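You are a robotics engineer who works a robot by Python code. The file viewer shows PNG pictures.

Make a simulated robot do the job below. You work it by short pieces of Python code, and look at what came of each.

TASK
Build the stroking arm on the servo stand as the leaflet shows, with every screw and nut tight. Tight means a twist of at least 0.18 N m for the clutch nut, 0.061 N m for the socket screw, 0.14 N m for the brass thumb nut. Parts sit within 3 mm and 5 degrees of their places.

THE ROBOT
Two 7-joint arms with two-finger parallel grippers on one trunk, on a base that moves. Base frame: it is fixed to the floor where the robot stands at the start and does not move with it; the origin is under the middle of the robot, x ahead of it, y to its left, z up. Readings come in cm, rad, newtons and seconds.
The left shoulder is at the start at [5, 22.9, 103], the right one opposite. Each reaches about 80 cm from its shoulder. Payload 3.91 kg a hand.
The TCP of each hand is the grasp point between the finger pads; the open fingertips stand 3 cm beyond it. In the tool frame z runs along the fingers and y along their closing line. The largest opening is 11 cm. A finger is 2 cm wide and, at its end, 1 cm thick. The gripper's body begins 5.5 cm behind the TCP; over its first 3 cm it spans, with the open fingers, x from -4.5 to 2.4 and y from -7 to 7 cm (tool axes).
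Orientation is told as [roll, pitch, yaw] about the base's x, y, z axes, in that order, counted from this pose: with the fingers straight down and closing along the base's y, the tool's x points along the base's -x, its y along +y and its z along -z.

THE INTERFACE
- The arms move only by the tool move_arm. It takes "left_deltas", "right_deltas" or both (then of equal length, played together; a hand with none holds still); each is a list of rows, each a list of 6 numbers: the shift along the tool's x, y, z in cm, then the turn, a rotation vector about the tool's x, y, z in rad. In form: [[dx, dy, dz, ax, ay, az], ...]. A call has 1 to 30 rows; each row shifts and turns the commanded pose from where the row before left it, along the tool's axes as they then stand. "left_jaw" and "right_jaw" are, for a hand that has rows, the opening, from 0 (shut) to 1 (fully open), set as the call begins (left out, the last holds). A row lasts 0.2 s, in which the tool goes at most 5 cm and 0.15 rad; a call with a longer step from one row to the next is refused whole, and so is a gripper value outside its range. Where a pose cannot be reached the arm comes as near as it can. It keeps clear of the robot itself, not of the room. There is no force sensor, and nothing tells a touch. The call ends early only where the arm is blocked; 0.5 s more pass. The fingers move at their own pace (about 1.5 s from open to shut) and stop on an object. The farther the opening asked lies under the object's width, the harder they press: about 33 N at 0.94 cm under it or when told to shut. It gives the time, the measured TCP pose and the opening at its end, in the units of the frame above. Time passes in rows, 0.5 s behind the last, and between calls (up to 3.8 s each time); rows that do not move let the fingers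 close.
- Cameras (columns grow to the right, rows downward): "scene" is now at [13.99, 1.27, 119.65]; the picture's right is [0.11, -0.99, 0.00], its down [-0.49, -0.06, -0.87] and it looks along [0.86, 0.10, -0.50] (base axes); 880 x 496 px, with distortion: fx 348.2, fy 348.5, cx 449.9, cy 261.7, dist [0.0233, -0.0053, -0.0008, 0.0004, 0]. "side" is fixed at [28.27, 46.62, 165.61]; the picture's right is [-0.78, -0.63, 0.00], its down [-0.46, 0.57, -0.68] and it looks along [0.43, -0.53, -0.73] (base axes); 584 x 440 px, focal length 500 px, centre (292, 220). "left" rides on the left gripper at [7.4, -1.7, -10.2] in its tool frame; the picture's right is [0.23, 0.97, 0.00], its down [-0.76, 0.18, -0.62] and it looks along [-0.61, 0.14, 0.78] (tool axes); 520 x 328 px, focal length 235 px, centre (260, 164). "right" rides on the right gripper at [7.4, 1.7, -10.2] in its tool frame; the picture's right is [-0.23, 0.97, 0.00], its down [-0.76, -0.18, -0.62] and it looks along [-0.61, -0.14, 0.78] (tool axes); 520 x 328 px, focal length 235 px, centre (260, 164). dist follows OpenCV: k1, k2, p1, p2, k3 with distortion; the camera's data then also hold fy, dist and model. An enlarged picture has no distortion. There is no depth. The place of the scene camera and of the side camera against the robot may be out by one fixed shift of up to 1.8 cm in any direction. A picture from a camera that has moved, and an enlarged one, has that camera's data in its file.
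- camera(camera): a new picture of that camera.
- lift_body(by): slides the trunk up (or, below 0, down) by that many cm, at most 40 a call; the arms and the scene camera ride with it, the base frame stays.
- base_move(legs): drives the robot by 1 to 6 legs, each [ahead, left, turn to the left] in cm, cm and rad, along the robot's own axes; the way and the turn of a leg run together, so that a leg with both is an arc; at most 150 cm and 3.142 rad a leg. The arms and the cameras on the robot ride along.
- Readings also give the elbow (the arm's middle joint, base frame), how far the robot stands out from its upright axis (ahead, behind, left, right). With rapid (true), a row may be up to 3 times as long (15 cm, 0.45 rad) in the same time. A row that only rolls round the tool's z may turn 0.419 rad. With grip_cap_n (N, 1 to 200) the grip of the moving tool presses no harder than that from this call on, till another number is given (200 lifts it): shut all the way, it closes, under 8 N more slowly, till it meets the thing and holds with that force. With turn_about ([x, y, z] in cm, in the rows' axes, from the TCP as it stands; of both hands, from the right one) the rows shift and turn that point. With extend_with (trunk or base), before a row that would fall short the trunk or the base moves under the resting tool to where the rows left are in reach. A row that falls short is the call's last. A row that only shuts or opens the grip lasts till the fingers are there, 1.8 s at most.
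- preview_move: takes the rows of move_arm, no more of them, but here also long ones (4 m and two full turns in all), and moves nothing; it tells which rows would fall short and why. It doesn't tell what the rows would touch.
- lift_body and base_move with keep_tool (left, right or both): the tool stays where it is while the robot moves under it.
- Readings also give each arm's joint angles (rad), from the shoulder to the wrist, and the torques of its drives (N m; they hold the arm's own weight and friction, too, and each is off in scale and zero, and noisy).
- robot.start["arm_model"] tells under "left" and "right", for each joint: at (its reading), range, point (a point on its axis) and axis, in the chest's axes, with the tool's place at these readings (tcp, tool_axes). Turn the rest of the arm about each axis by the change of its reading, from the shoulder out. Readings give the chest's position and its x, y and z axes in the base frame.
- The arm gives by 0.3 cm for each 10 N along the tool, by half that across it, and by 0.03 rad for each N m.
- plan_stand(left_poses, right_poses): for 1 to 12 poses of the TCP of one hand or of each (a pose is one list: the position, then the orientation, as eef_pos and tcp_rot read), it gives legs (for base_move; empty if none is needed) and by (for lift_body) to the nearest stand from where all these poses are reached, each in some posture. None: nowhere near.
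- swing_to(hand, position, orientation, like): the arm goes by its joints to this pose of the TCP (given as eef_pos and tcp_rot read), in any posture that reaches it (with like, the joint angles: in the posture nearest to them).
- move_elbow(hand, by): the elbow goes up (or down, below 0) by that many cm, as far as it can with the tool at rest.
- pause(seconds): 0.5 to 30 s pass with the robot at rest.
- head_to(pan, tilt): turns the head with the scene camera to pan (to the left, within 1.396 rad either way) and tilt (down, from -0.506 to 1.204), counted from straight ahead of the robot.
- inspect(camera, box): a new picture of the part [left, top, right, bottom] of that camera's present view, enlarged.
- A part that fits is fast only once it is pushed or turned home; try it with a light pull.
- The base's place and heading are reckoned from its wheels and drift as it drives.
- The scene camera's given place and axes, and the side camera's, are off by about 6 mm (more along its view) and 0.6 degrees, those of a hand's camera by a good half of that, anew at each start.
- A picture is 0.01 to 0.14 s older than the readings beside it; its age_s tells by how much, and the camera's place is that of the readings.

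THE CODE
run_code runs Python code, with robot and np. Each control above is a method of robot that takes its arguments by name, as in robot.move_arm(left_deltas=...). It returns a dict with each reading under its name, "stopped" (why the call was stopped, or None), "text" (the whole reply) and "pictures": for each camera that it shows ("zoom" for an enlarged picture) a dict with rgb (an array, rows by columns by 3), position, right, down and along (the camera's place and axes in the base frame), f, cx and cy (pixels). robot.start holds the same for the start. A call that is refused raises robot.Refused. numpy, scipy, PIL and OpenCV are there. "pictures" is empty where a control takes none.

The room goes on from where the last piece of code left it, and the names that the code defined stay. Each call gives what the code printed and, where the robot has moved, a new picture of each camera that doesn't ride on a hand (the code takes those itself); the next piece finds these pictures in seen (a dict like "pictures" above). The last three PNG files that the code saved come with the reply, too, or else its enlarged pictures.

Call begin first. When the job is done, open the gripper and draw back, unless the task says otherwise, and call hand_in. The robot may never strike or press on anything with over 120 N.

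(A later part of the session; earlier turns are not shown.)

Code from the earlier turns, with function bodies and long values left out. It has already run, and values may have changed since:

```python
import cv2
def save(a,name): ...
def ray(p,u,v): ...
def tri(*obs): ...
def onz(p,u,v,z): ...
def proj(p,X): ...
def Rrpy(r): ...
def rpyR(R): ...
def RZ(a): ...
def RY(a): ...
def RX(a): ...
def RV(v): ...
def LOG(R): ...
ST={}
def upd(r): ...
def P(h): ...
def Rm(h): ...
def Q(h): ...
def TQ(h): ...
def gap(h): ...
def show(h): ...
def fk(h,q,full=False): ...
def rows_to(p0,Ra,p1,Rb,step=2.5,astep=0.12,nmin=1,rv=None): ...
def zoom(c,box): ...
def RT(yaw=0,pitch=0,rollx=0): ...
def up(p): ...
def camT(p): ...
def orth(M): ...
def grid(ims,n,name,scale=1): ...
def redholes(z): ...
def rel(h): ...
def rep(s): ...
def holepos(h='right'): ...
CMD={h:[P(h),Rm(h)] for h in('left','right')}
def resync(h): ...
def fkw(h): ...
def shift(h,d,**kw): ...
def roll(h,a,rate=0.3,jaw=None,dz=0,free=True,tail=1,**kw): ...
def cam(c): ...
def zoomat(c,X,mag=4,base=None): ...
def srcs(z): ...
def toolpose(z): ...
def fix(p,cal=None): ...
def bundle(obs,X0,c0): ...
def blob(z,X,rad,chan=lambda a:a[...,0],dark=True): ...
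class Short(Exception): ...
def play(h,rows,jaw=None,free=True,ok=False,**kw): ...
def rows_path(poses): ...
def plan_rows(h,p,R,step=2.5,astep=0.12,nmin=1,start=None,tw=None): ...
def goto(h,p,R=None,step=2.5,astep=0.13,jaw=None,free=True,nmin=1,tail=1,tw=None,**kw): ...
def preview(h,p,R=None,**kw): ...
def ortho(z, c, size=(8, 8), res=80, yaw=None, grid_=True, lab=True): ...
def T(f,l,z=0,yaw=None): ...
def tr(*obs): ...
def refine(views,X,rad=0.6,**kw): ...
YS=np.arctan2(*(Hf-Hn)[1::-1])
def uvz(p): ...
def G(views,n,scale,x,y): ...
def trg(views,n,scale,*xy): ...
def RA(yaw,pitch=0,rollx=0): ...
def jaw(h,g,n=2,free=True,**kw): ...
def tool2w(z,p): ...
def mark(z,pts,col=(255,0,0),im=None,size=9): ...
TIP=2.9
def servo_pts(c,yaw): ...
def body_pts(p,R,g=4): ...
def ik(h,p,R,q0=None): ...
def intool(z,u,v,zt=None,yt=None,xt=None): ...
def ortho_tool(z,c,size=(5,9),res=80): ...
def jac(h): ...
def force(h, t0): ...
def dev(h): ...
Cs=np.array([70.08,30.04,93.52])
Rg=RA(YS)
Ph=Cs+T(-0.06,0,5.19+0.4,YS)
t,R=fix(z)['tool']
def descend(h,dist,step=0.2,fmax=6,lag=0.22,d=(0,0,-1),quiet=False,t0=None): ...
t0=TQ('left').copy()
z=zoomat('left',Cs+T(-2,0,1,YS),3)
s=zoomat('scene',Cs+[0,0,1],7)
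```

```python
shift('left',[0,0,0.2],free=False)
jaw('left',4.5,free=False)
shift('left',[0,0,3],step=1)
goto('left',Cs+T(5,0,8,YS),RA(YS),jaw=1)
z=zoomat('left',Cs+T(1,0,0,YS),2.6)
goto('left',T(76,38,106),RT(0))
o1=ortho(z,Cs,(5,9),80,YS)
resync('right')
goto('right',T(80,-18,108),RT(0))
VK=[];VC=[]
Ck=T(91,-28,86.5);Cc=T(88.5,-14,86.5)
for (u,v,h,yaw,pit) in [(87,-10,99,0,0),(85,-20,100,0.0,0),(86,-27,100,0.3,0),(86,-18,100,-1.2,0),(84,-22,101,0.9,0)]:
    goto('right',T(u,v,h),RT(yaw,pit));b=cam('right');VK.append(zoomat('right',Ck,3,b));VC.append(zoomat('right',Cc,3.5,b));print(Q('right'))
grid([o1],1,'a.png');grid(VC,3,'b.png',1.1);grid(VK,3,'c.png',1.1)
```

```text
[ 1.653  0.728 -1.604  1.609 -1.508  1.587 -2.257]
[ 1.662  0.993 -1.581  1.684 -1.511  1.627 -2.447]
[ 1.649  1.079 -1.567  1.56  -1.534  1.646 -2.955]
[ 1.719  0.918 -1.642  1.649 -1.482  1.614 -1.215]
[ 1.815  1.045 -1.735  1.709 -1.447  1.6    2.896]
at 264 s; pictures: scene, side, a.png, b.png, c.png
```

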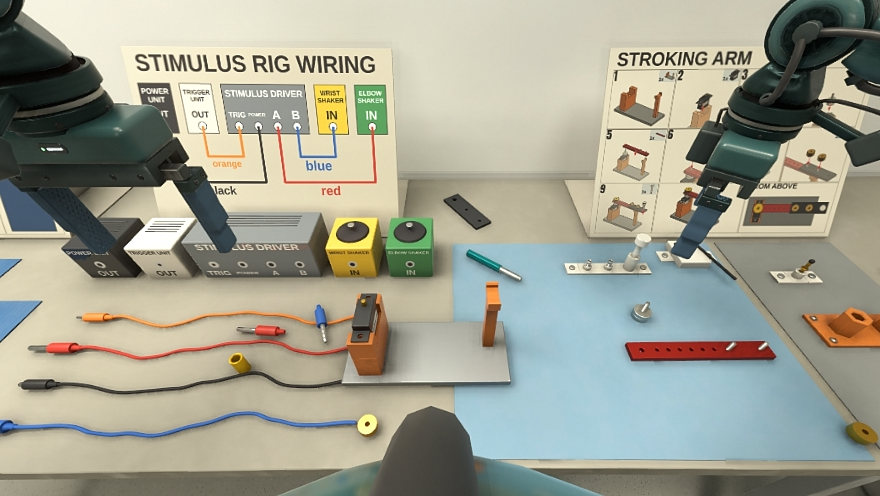

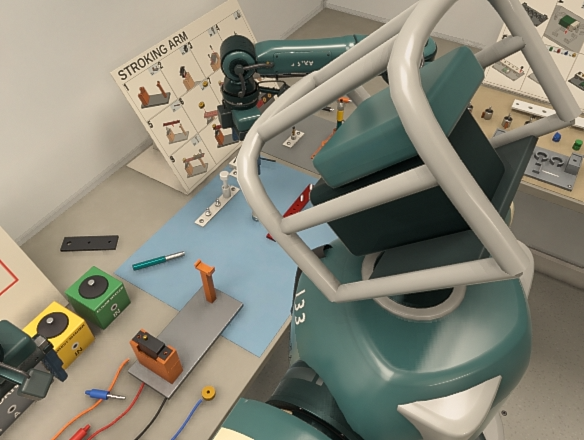

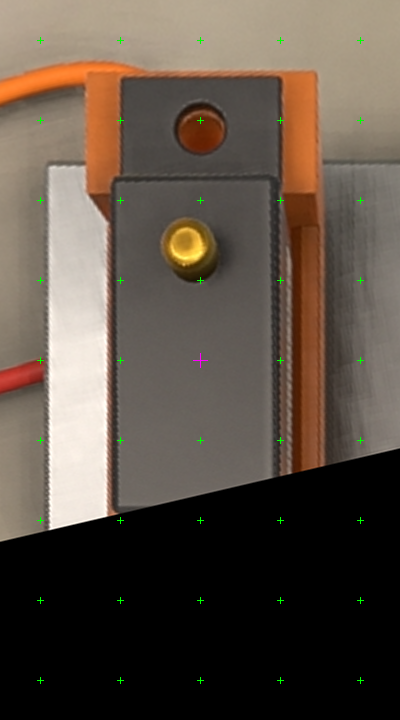

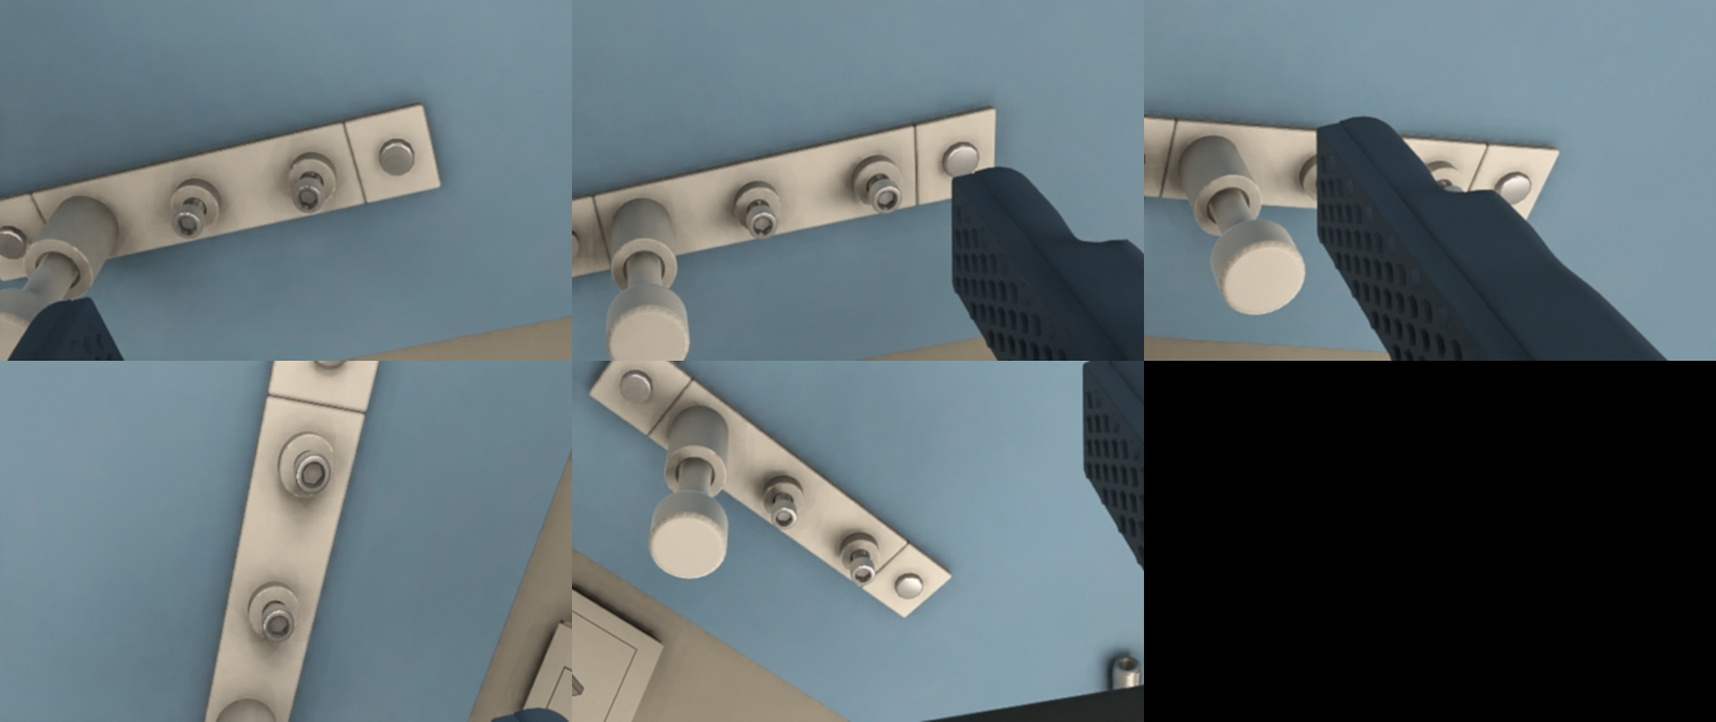

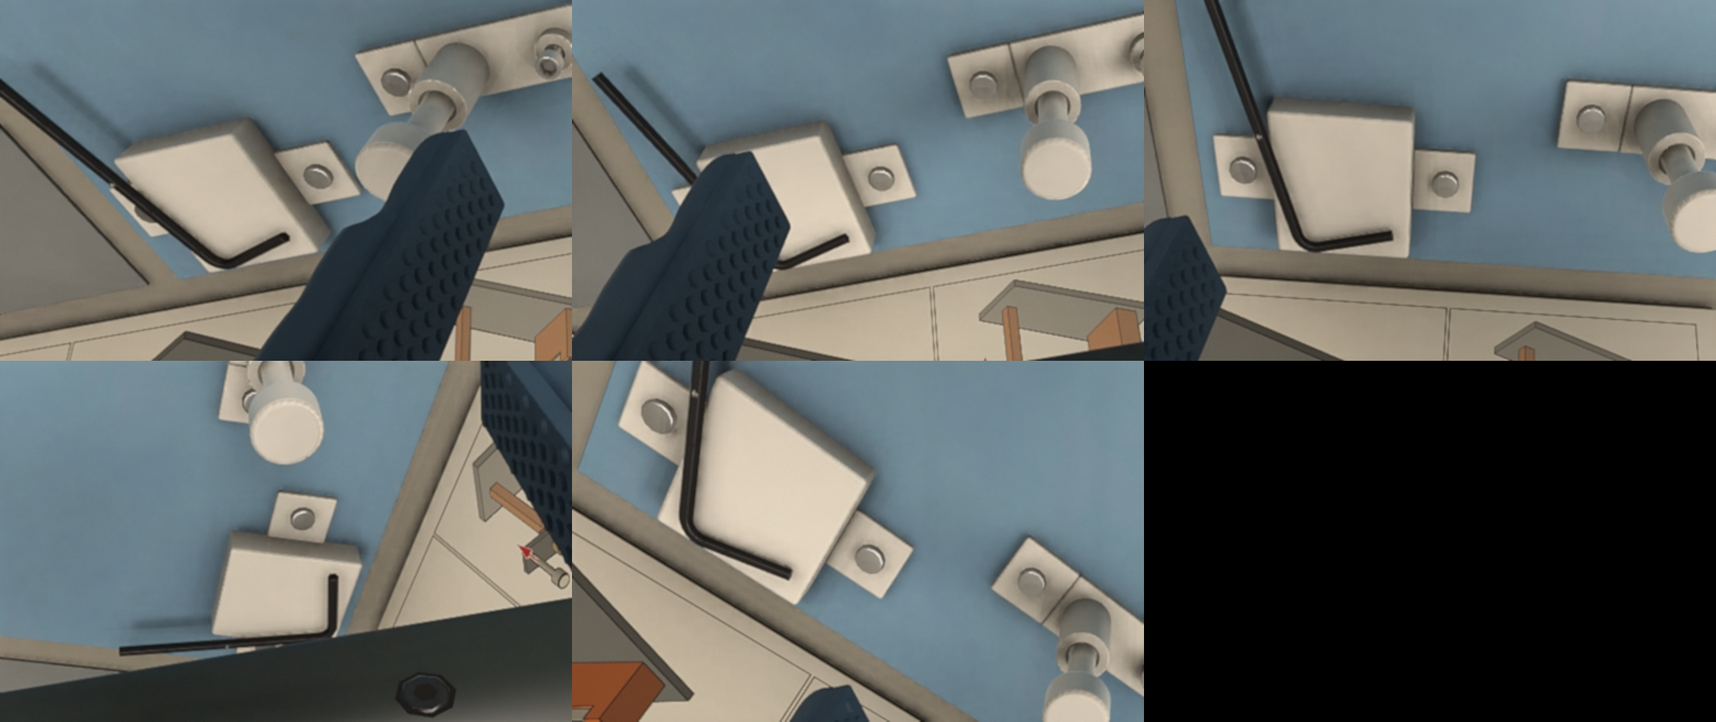

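```python
g={}
g['s1']=trg(VC,3,1.1,(309,197),(886,196),(312,474),(863,573))
g['s2']=trg(VC,3,1.1,(187,225),(762,224),(277,625),(785,516))
g['brushtop']=trg(VK,3,1.1,(1056,170),(286,433))
g['keyshort']=trg(VK,3,1.1,(289,236),(848,238),(1392,236),(334,576),(791,574))
g['keytip']=trg(VK,3,1.1,(597,77),(120,651))
g['keycorner']=trg(VK,3,1.1,(222,267),(1307,249),(333,635),(687,535))
g['blk1']=trg(VK,3,1.1,(235,134),(817,138),(1413,122),(230,550),(870,483))
g['blk2']=trg(VK,3,1.1,(116,160),(1269,111),(212,634),(720,377))
g['blk3']=trg(VK,3,1.1,(318,252),(1410,257),(362,564),(795,604))
g['bolt']=trg(VK,3,1.1,(317,178),(881,179),(1444,185),(302,519),(869,560))
for k,v in g.items(): print(k,v[0],uvz(v[0]),v[1])
print(np.linalg.norm(g['keytip'][0]-g['keycorner'][0]),np.linalg.norm(g['keyshort'][0]-g['keycorner'][0]))
sA=zoomat('scene',(598,262),12);sB=zoomat('scene',(698,256),9)
grid([sA,sB],2,'a.png')
grid([ortho(VC[3],g['s1'][0],(3,3),160,grid_=True),ortho(VC[3],g['s2'][0],(3,3),160),ortho(VK[2],g['keycorner'][0]+T(-4,0),(12,12),40)],3,'b.png')
```

```text
s1 [89.9   -0.154 87.183] [ 88.894 -13.409  87.183] [0.067, 0.07, 0.027, 0.123]
s2 [90.342 -3.536 87.268] [ 88.833 -16.819  87.268] [0.045, 0.036, 0.01, 0.08]
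brushtop [90.795 -6.896 92.289] [ 88.785 -20.209  92.289] [0.001, 0.001]
keyshort [ 96.545 -15.203  86.694] [ 93.247 -29.273  86.694] [0.069, 0.022, 0.039, 0.032, 0.079]
keytip [ 89.24  -21.9    86.706] [ 85.035 -34.82   86.706] [0.033, 0.033]
keycorner [ 97.647 -18.185  86.915] [ 93.898 -32.385  86.915] [0.119, 0.062, 0.069, 0.124]
blk1 [ 92.139 -15.176  86.634] [ 88.894 -28.597  86.634] [0.11, 0.099, 0.063, 0.045, 0.117]
blk2 [ 92.821 -19.855  86.543] [ 88.879 -33.325  86.543] [0.066, 0.073, 0.02, 0.132]
blk3 [ 97.438 -14.467  86.573] [ 94.24  -28.678  86.573] [0.046, 0.077, 0.033, 0.107]
bolt [ 94.67  -13.659  85.692] [ 91.621 -27.469  85.692] [0.059, 0.031, 0.061, 0.049, 0.145]
9.194325425071266 3.1871902611943717
at 264 s; pictures: a.png, b.png
```

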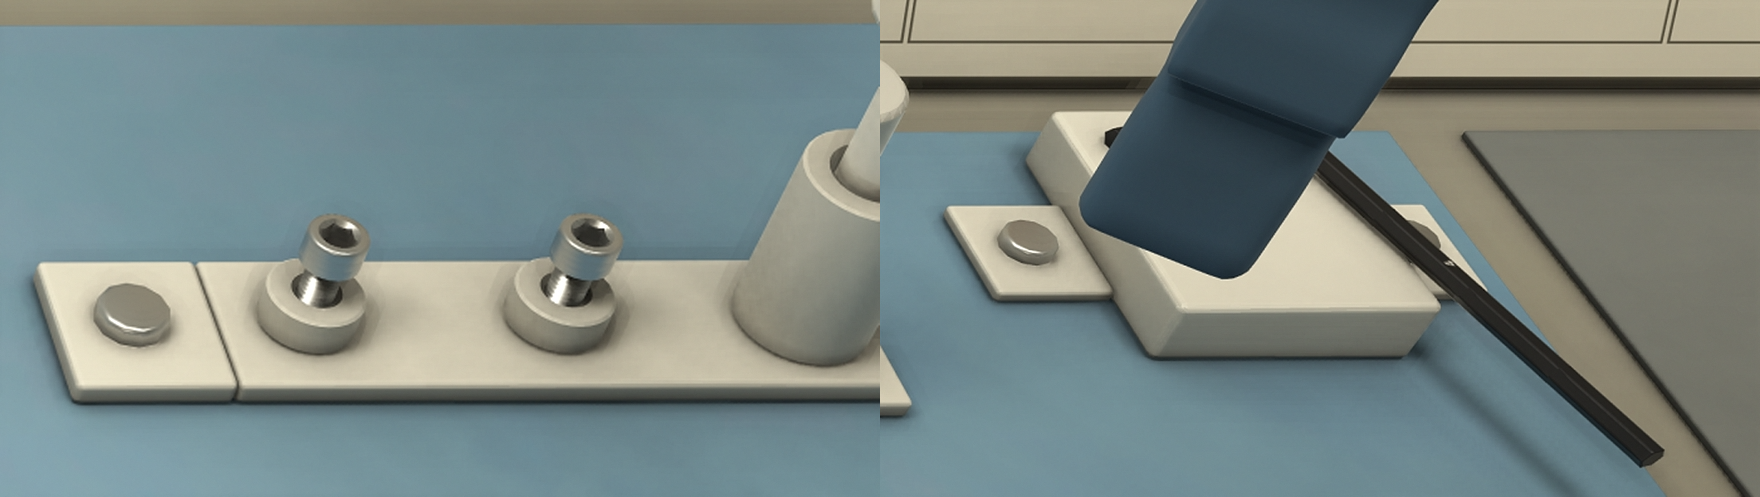

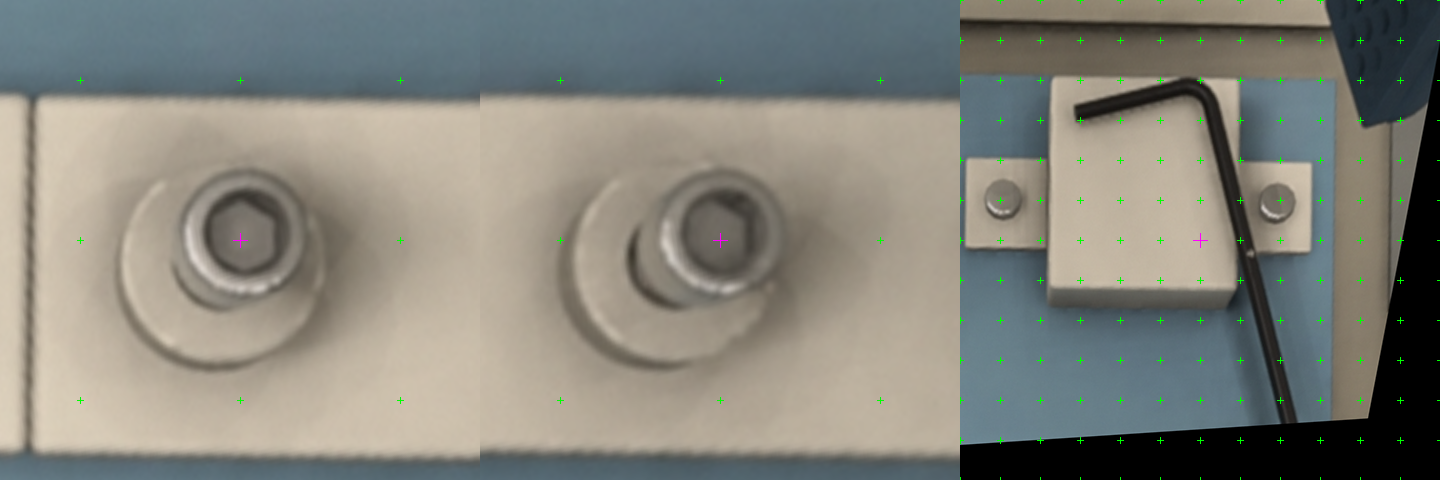

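```python
Hn=Cs+T(-2.75,0,0,YS);Hf=Cs+T(2.75,0,0,YS)
for H in(Hn,Hf): print(ik('right',H+[0,0,4.2],RA(YS-np.pi/2),np.array([1.9,0,-1.7,1.5,-1.5,1.5,0])))
s1=g['s1'][0].copy();s1[2]=87.22
Rg=RT(-np.pi/2)
goto('right',T(85,-15,101),Rg,jaw=2.4/11)
goto('right',s1+[0,0,TIP+3],Rg)
za=zoomat('right',s1,6)
goto('right',s1+[0,0,TIP+0.6],Rg,step=1,tail=2)
zb=zoomat('right',s1,6)
grid([ortho(za,s1,(3,3),200),ortho(zb,s1,(3,3),200),zb],3,'a.png');show('right');print(fix(zb)['tool'][0]-s1,dev('right'))
```

```text
(array([ 1.763, -0.014, -1.689,  1.702, -1.394,  1.428,  0.136]), np.float64(3.744493210810205e-05))
(array([ 1.737, -0.015, -1.695,  1.518, -1.397,  1.455, -0.044]), np.float64(1.3295428261801309e-05))
right p [89.77 -0.21 90.69] rpy [-0.003 -0.004 -1.418] gap 2.38 q [ 1.543  0.75  -1.689  1.515 -1.585  1.438 -0.806] tq [19.83  0.24  4.8   0.51  0.03 -0.03  0.03]
[-0.025 -0.01   3.493] [-0.053 -0.038  0.001]
at 274 s; pictures: scene, side, a.png
```

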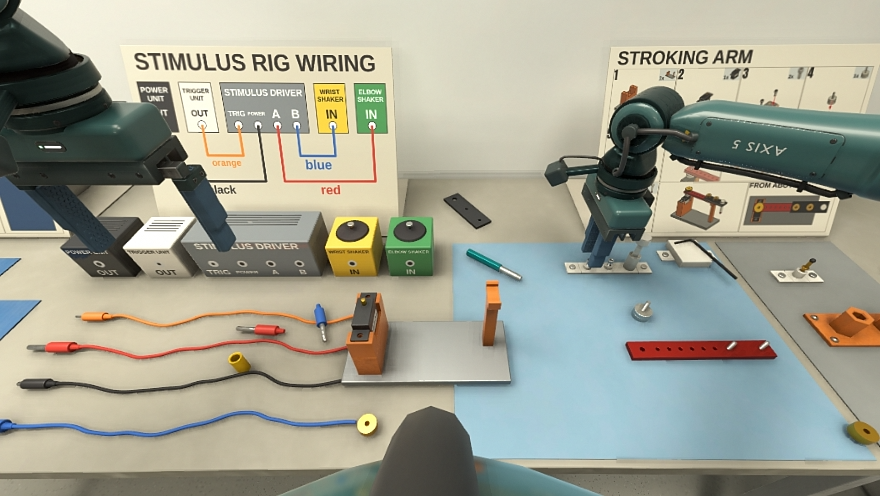

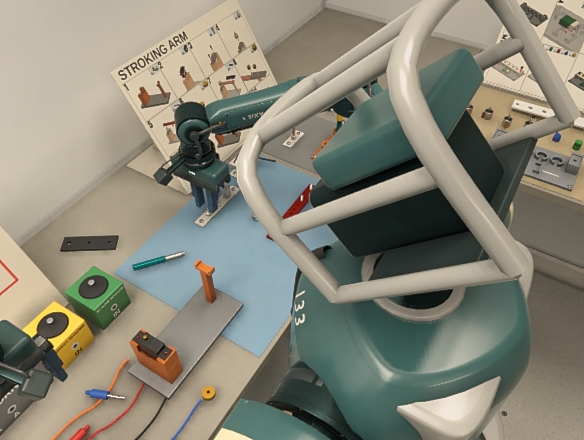

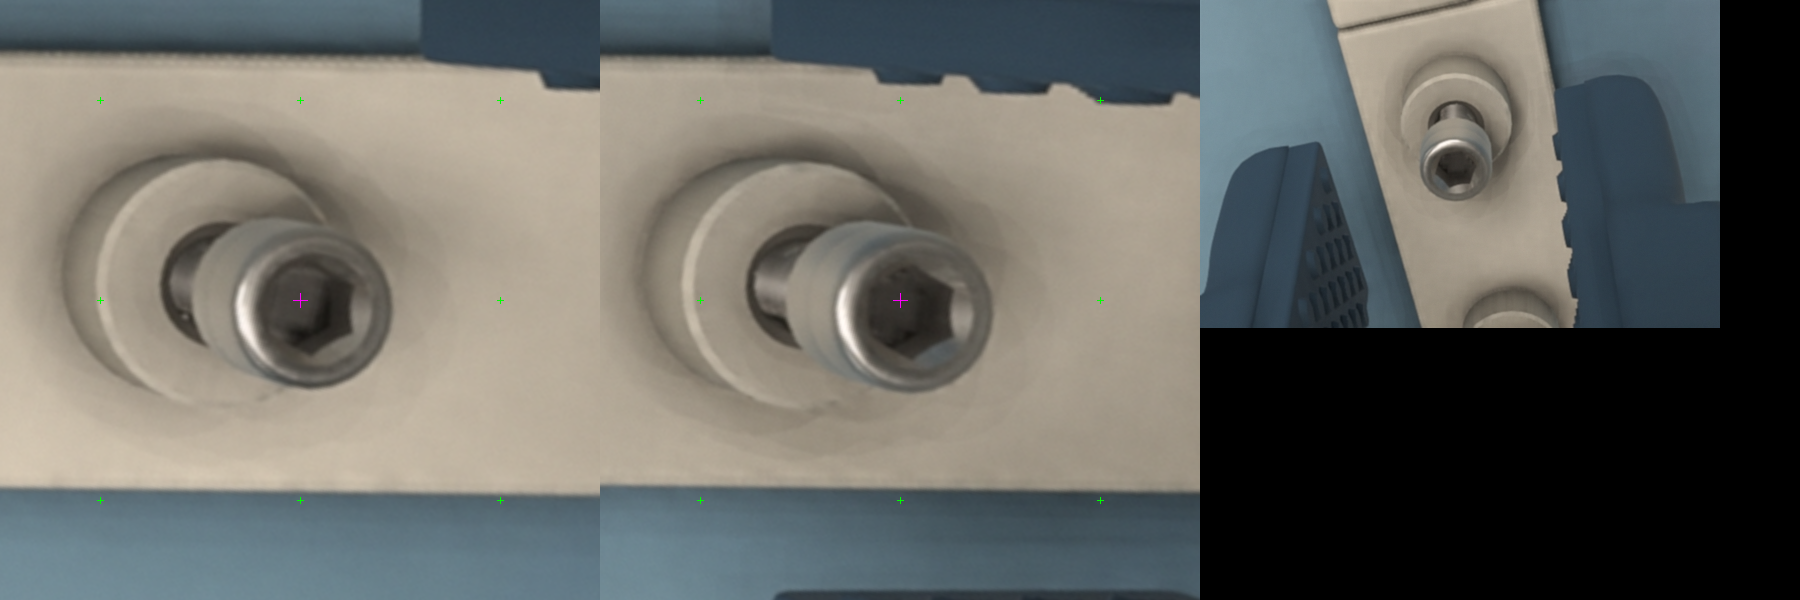

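```python
def settle(h,p,R=None,tol=0.05,it=2):
    # go to p, then correct the command by the fused measured error
    goto(h,p,R,step=0.5,tail=2)
    for i in range(it):
        b=cam(h);t,_=toolpose(b) if False else meas(b)
        e=np.array(p)-t
        if np.linalg.norm(e)<tol: break
        shift(h,e*0.8,free=False,tail=2)
def meas(b):
    d=srcs(b);w={'cam':1,'tcp':1,'fk':1.5}
    return sum(w[k]*d[k][0] for k in w)/3.5,orth(sum(w[k]*d[k][1] for k in w))
s1=s1+T(-0.05,-0.06)
goto('right',s1+[0,0,TIP-0.47],Rg,step=0.4,tail=2)
za=zoomat('right',s1,6);print(fix(za)['tool'][0]-s1)
print(jaw('right',0,free=False));zb=zoomat('right',s1,6)
t0=TQ('right').copy()
shift('right',[0,0,0.3],free=False);print(force('right',t0))
shift('right',[0,0,1.2],step=0.3);shift('right',[0,0,8]);print(gap('right'))
b=cam('right');zc=zoomat('right',tool2w(b,[0,0,3]),6,b)
s=zoomat('scene',P('right')-[0,0,3],12)
grid([za,zb,zc],3,'a.png',1.1);grid([ortho_tool(zc,[0,0,2.43],(3,3),165),s],2,'b.png')
```

```text
[0.007 0.001 2.457]
0.74
[ 0.329  0.489 -0.468]
0.74
at 279 s; pictures: scene, side, a.png, b.png
```

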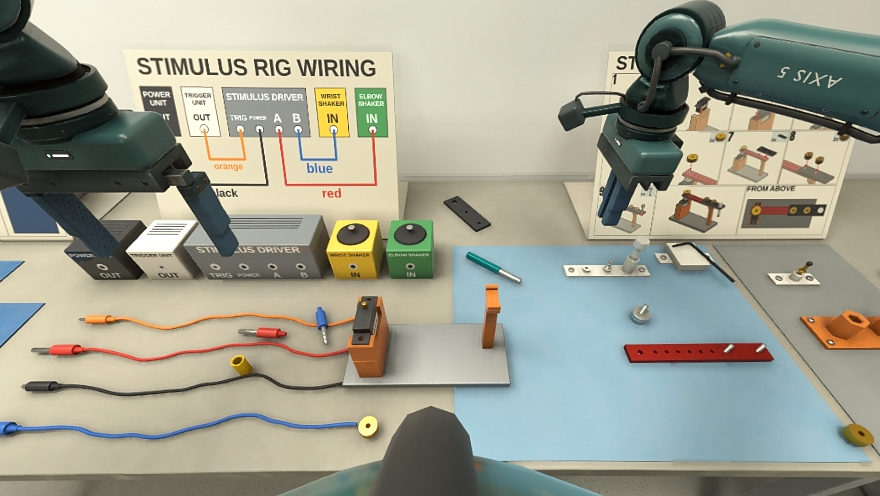

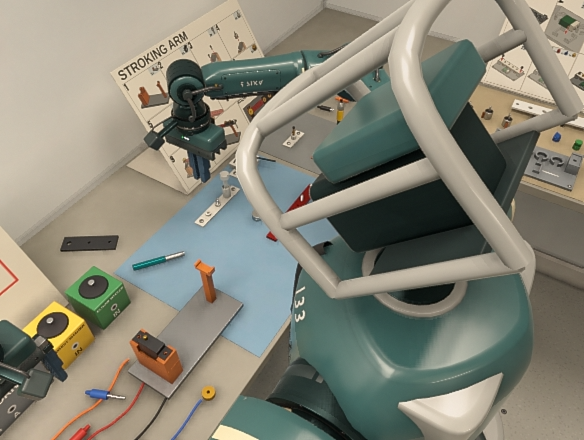

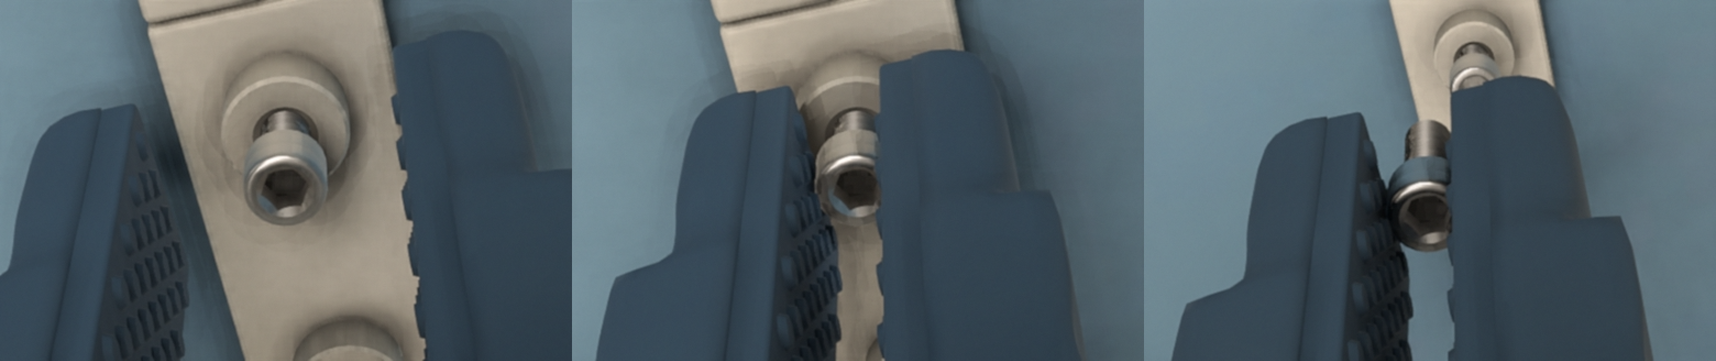

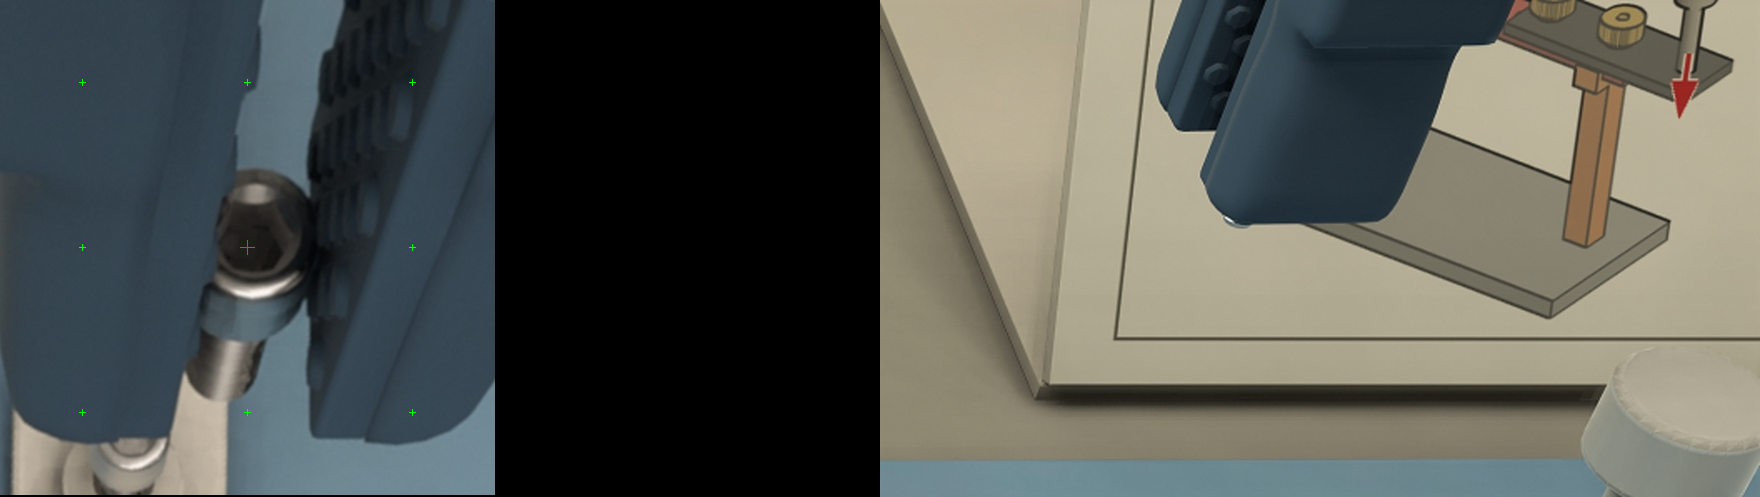

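```python
RLo=RA(YS-np.pi/2,-1.0);PLo=Cs+T(0,14,4,YS)
print(preview('left',PLo,RLo),ik('left',PLo,RLo))
goto('left',PLo+[0,0,5],RLo);goto('left',PLo,RLo);show('left')
Rs=RA(YS)
goto('right',T(82,-5,106),Rs);goto('right',Hn+T(2,0,10),Rs);show('right')
zr=zoomat('right',Hn,4)
goto('right',Hn+[0,0,6],Rs,tail=2)
bl=cam('left');zl=zoomat('left',Hn+[0,0,1.5],6,bl);zr2=zoomat('right',Hn+[0,0,1],5);s=zoomat('scene',Hn+[0,0,1],10)
grid([bl,zl,zr,zr2],2,'a.png',1.6);grid([s],1,'b.png')
```

```text
every row is in reach (array([ 1.193,  1.427, -1.417,  1.981,  2.44 , -1.014, -1.421]), np.float64(0.0004856402909404772))
left p [68.25 43.91 97.42] rpy [ 0.004 -0.999 -1.438] gap 11.0 q [ 1.091  1.421 -1.306  1.979  2.421 -1.021 -1.408] tq [7.36 4.67 6.44 1.08 0.62 0.06 0.05]
right p [ 69.33  30.06 103.44] rpy [ 0.001 -0.001  0.13 ] gap 0.74 q [ 1.721 -0.009 -1.492  1.607 -1.421  1.641 -1.496] tq [17.72  1.48  4.87 -0.5   0.1  -0.03  0.01]
at 290 s; pictures: scene, side, a.png, b.png
```

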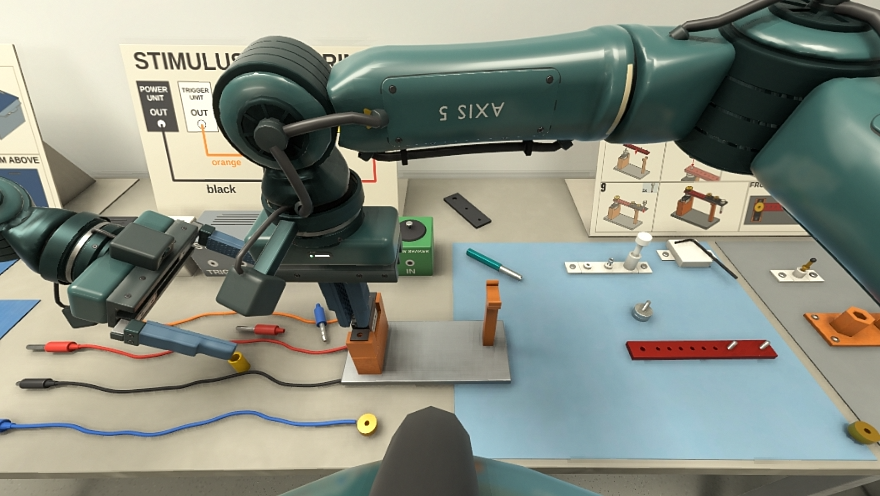

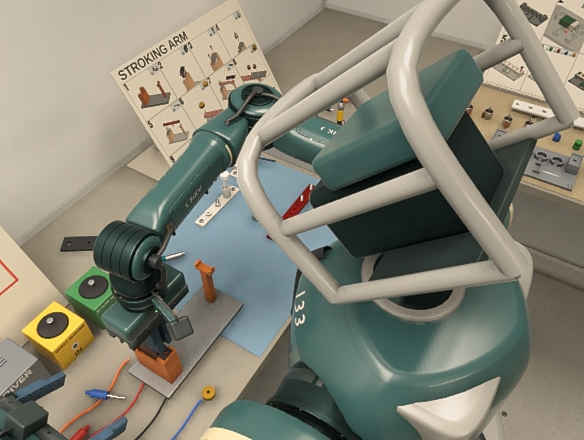

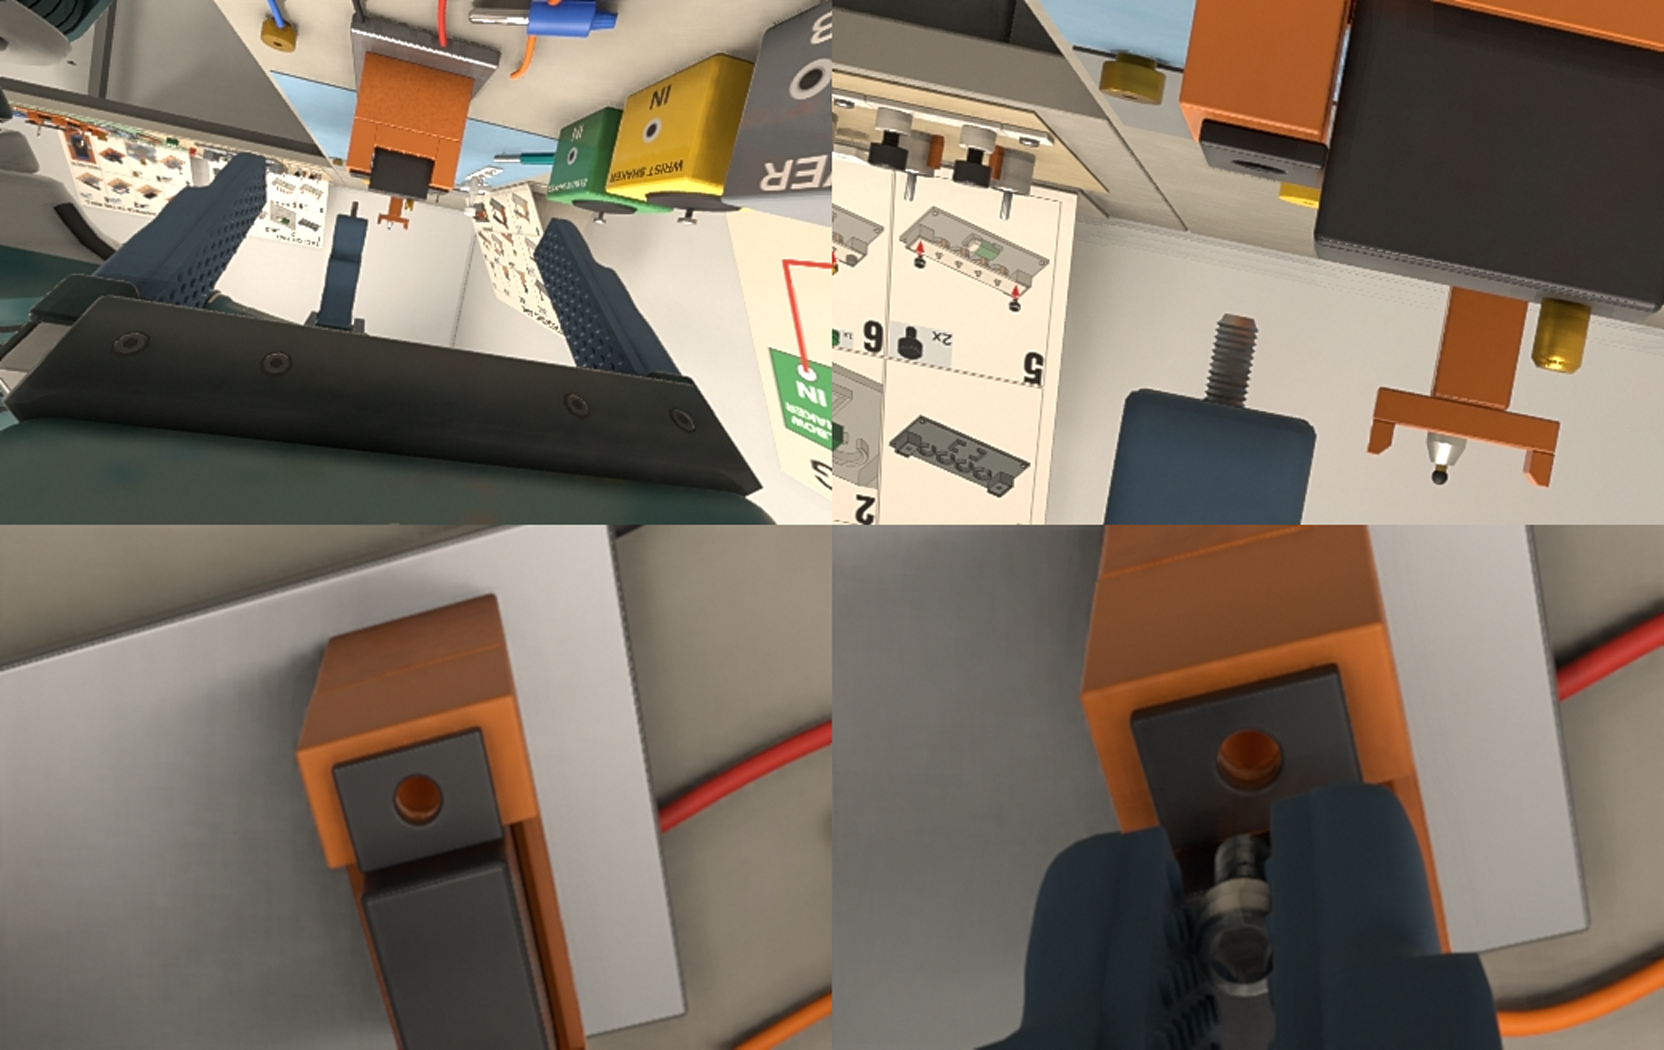

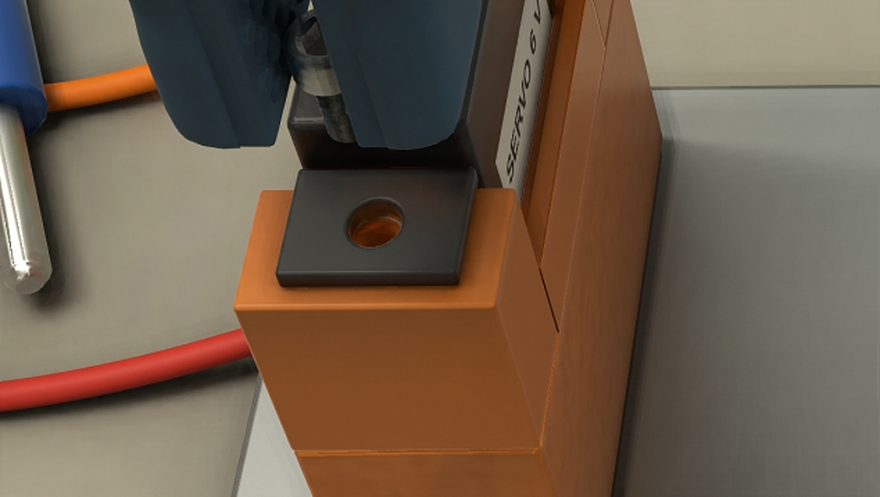

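```python
def plane(z,c,ex,ey,size=(4,4),res=150,gstep=1.0):
    # rectify onto the plane through c; picture right = ex, up = ey
    zf=fix(z);W,H=int(size[0]*res),int(size[1]*res)
    uu,vv=np.meshgrid((np.arange(W)+.5-W/2)/res,(np.arange(H)+.5-H/2)/res)
    X=np.array(c,float)+uu.reshape(-1,1)*np.array(ex)-vv.reshape(-1,1)*np.array(ey)
    uv=proj(zf,X).astype(np.float32)-.5
    im=cv2.remap(z['rgb'],uv[:,0].reshape(H,W),uv[:,1].reshape(H,W),cv2.INTER_CUBIC)
    if gstep:
        for i in range(-int(size[0]/2/gstep),int(size[0]/2/gstep)+1):
            for j in range(-int(size[1]/2/gstep),int(size[1]/2/gstep)+1):
                cv2.drawMarker(im,(int(W/2+i*res*gstep),int(H/2+j*res*gstep)),(0,255,0) if (i or j) else (255,0,255),cv2.MARKER_CROSS,7 if (i or j) else 15,1)
    return im
UF=T(1,0,0,YS);UL=T(0,1,0,YS);UZ=np.array([0,0,1.])
def sideL(z,c,size=(4,5),res=130): return plane(z,c,UF,UZ,size,res,0.5)   # forward to the right
def front(z,c,size=(4,5),res=130): return plane(z,c,-UL,UZ,size,res,0.5)
Ht=Hn+[0,0,0.27]
grid([sideL(zl,Ht+[0,0,1.5]),ortho(zr,Ht,(3,3),130,YS),ortho(zr2,Ht,(3,3),130,YS),ortho_tool(zr2,[0,0,3.9],(3,3),130)],4,'a.png')
print(RZ(-YS)@(fix(zr2)['tool'][0]-Ht),RZ(-YS)@(fix(zl)['position']-Ht))
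```

```text
[ 0.112 -0.045  5.766] [ 1.195 26.448  2.978]
at 290 s; pictures: none, as the robot has not moved
```

View /workdir/runs/start0/a.png

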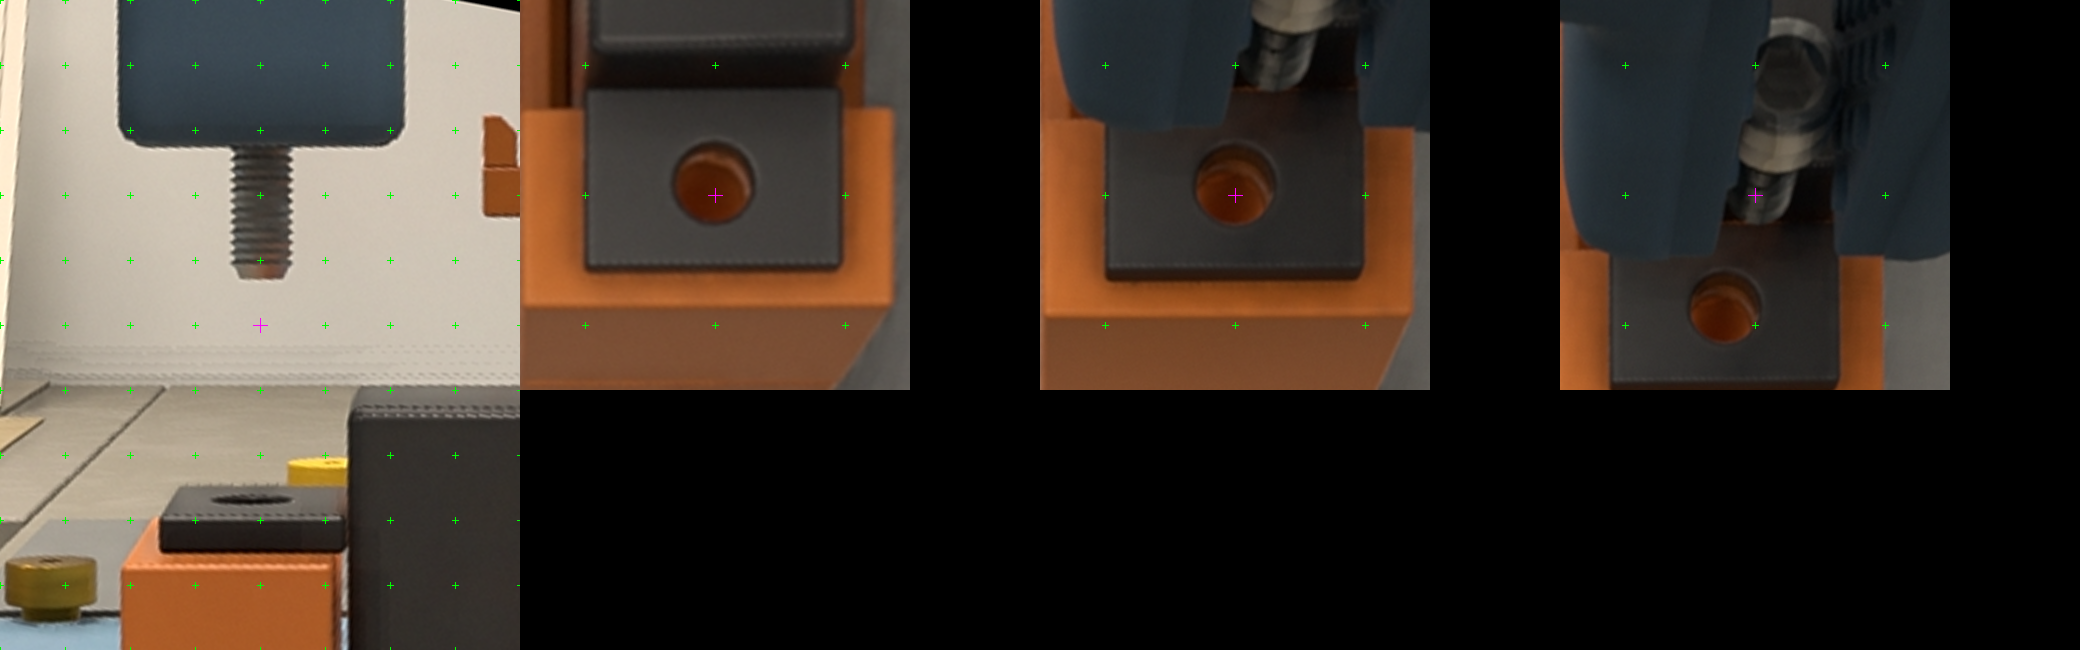

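```python
def look2(c,dz=1.0,name='a.png',hand='right'):
    zl=zoomat('left',c+[0,0,dz],6);zr=zoomat(hand,c+[0,0,0.5],6);s=zoomat('scene',c+[0,0,dz],12)
    grid([sideL(zl,c+[0,0,dz],(4,4),150),ortho(zr,c,(4,4),150,YS),front(s,c+[0,0,dz],(4,4),150)],3,name)
    return zl,zr,s
shift('right',T(-0.08,0.07,-1.45,YS),step=0.4,tail=2)
zl,zr,s=look2(Ht);print(RZ(-YS)@(fix(zr)['tool'][0]-Ht))
```

```text
[-0.002  0.117  4.322]
at 291 s; pictures: scene, side, a.png
```

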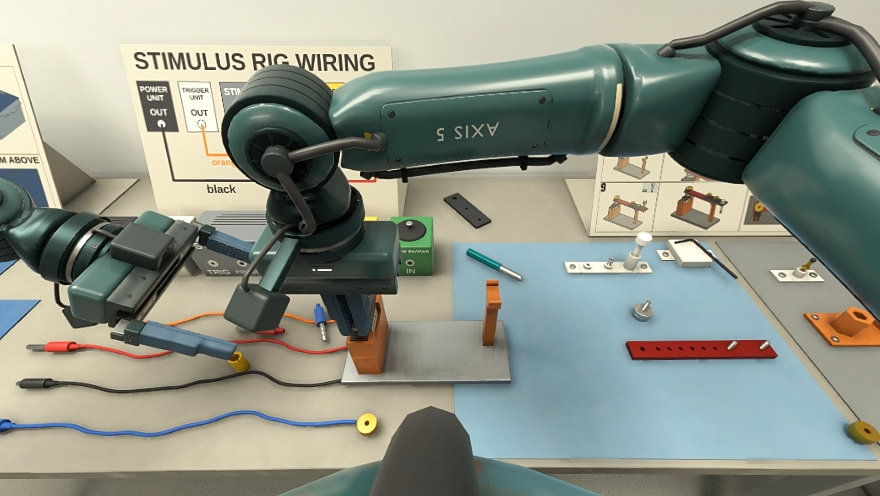

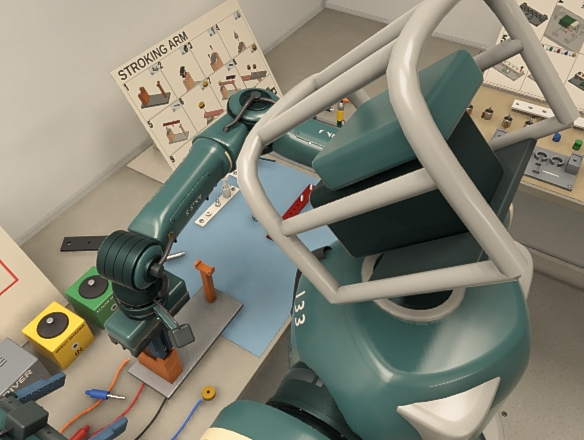

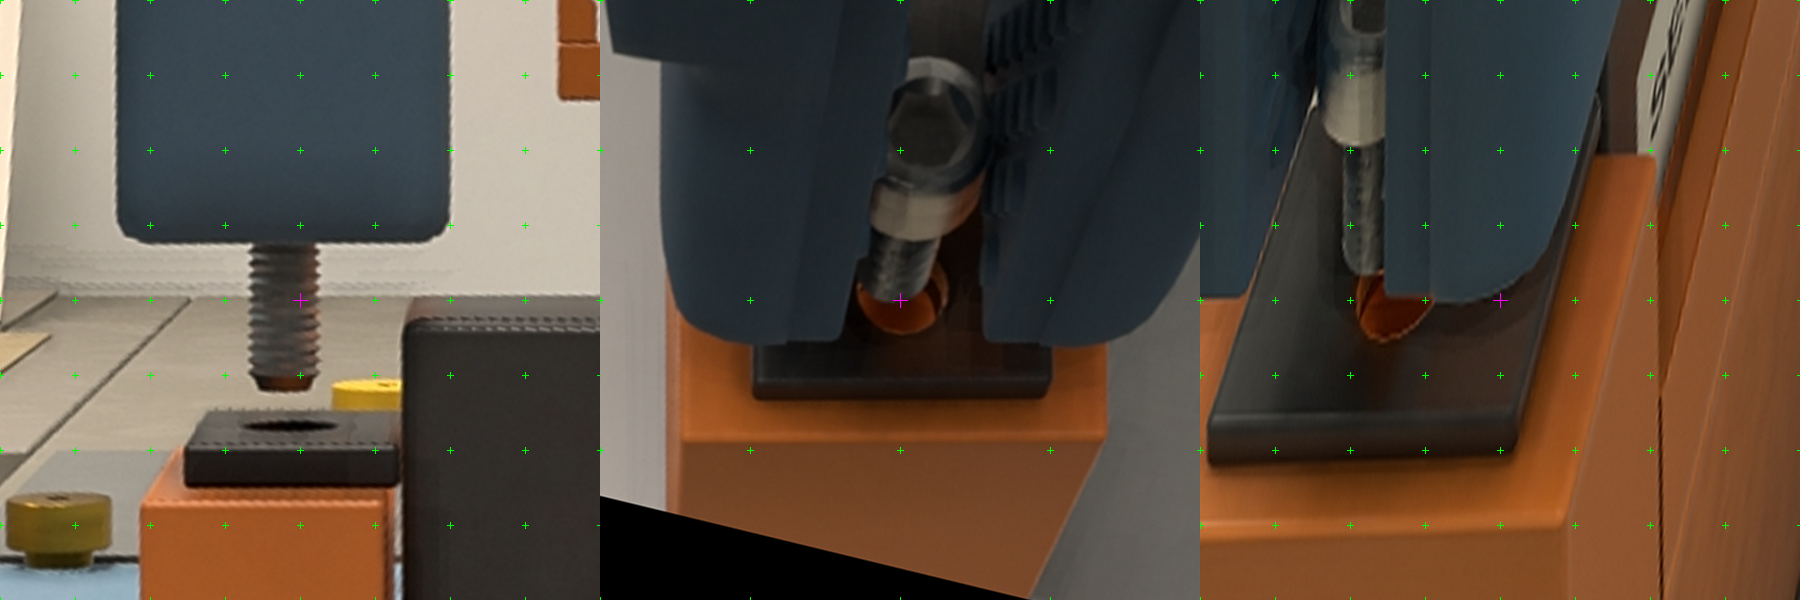

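```python
shift('right',T(0.03,-0.1,0,YS),free=False,tail=2)
print(descend('right',0.9,0.1,fmax=2.5))
zl,zr,s=look2(Ht);print(RZ(-YS)@(fix(zr)['tool'][0]-Ht))
```

```text
0 cmd z 97.97 dev [ 0.01 -0.02 -0.02] F [-0. -0. -0.]
1 cmd z 97.87 dev [-0.   -0.01 -0.04] F [ 0.4 -0.3 -0.5]
2 cmd z 97.77 dev [-0.02 -0.09  0.07] F [-0.1  0.2 -2.1]
3 cmd z 97.67 dev [ 0.02 -0.03  0.06] F [ 0.5 -0.3 -0.6]
4 cmd z 97.57 dev [ 0.01 -0.03  0.03] F [ 0.1 -0.6 -1.3]
5 cmd z 97.47 dev [ 0.02 -0.02  0.14] F [ 0.3 -0.2  1.1]
6 cmd z 97.37 dev [ 0.01 -0.03  0.2 ] F [ 0.7 -0.2  2.8]
False
[0.017 0.07  3.763]
at 296 s; pictures: scene, side, a.png
```

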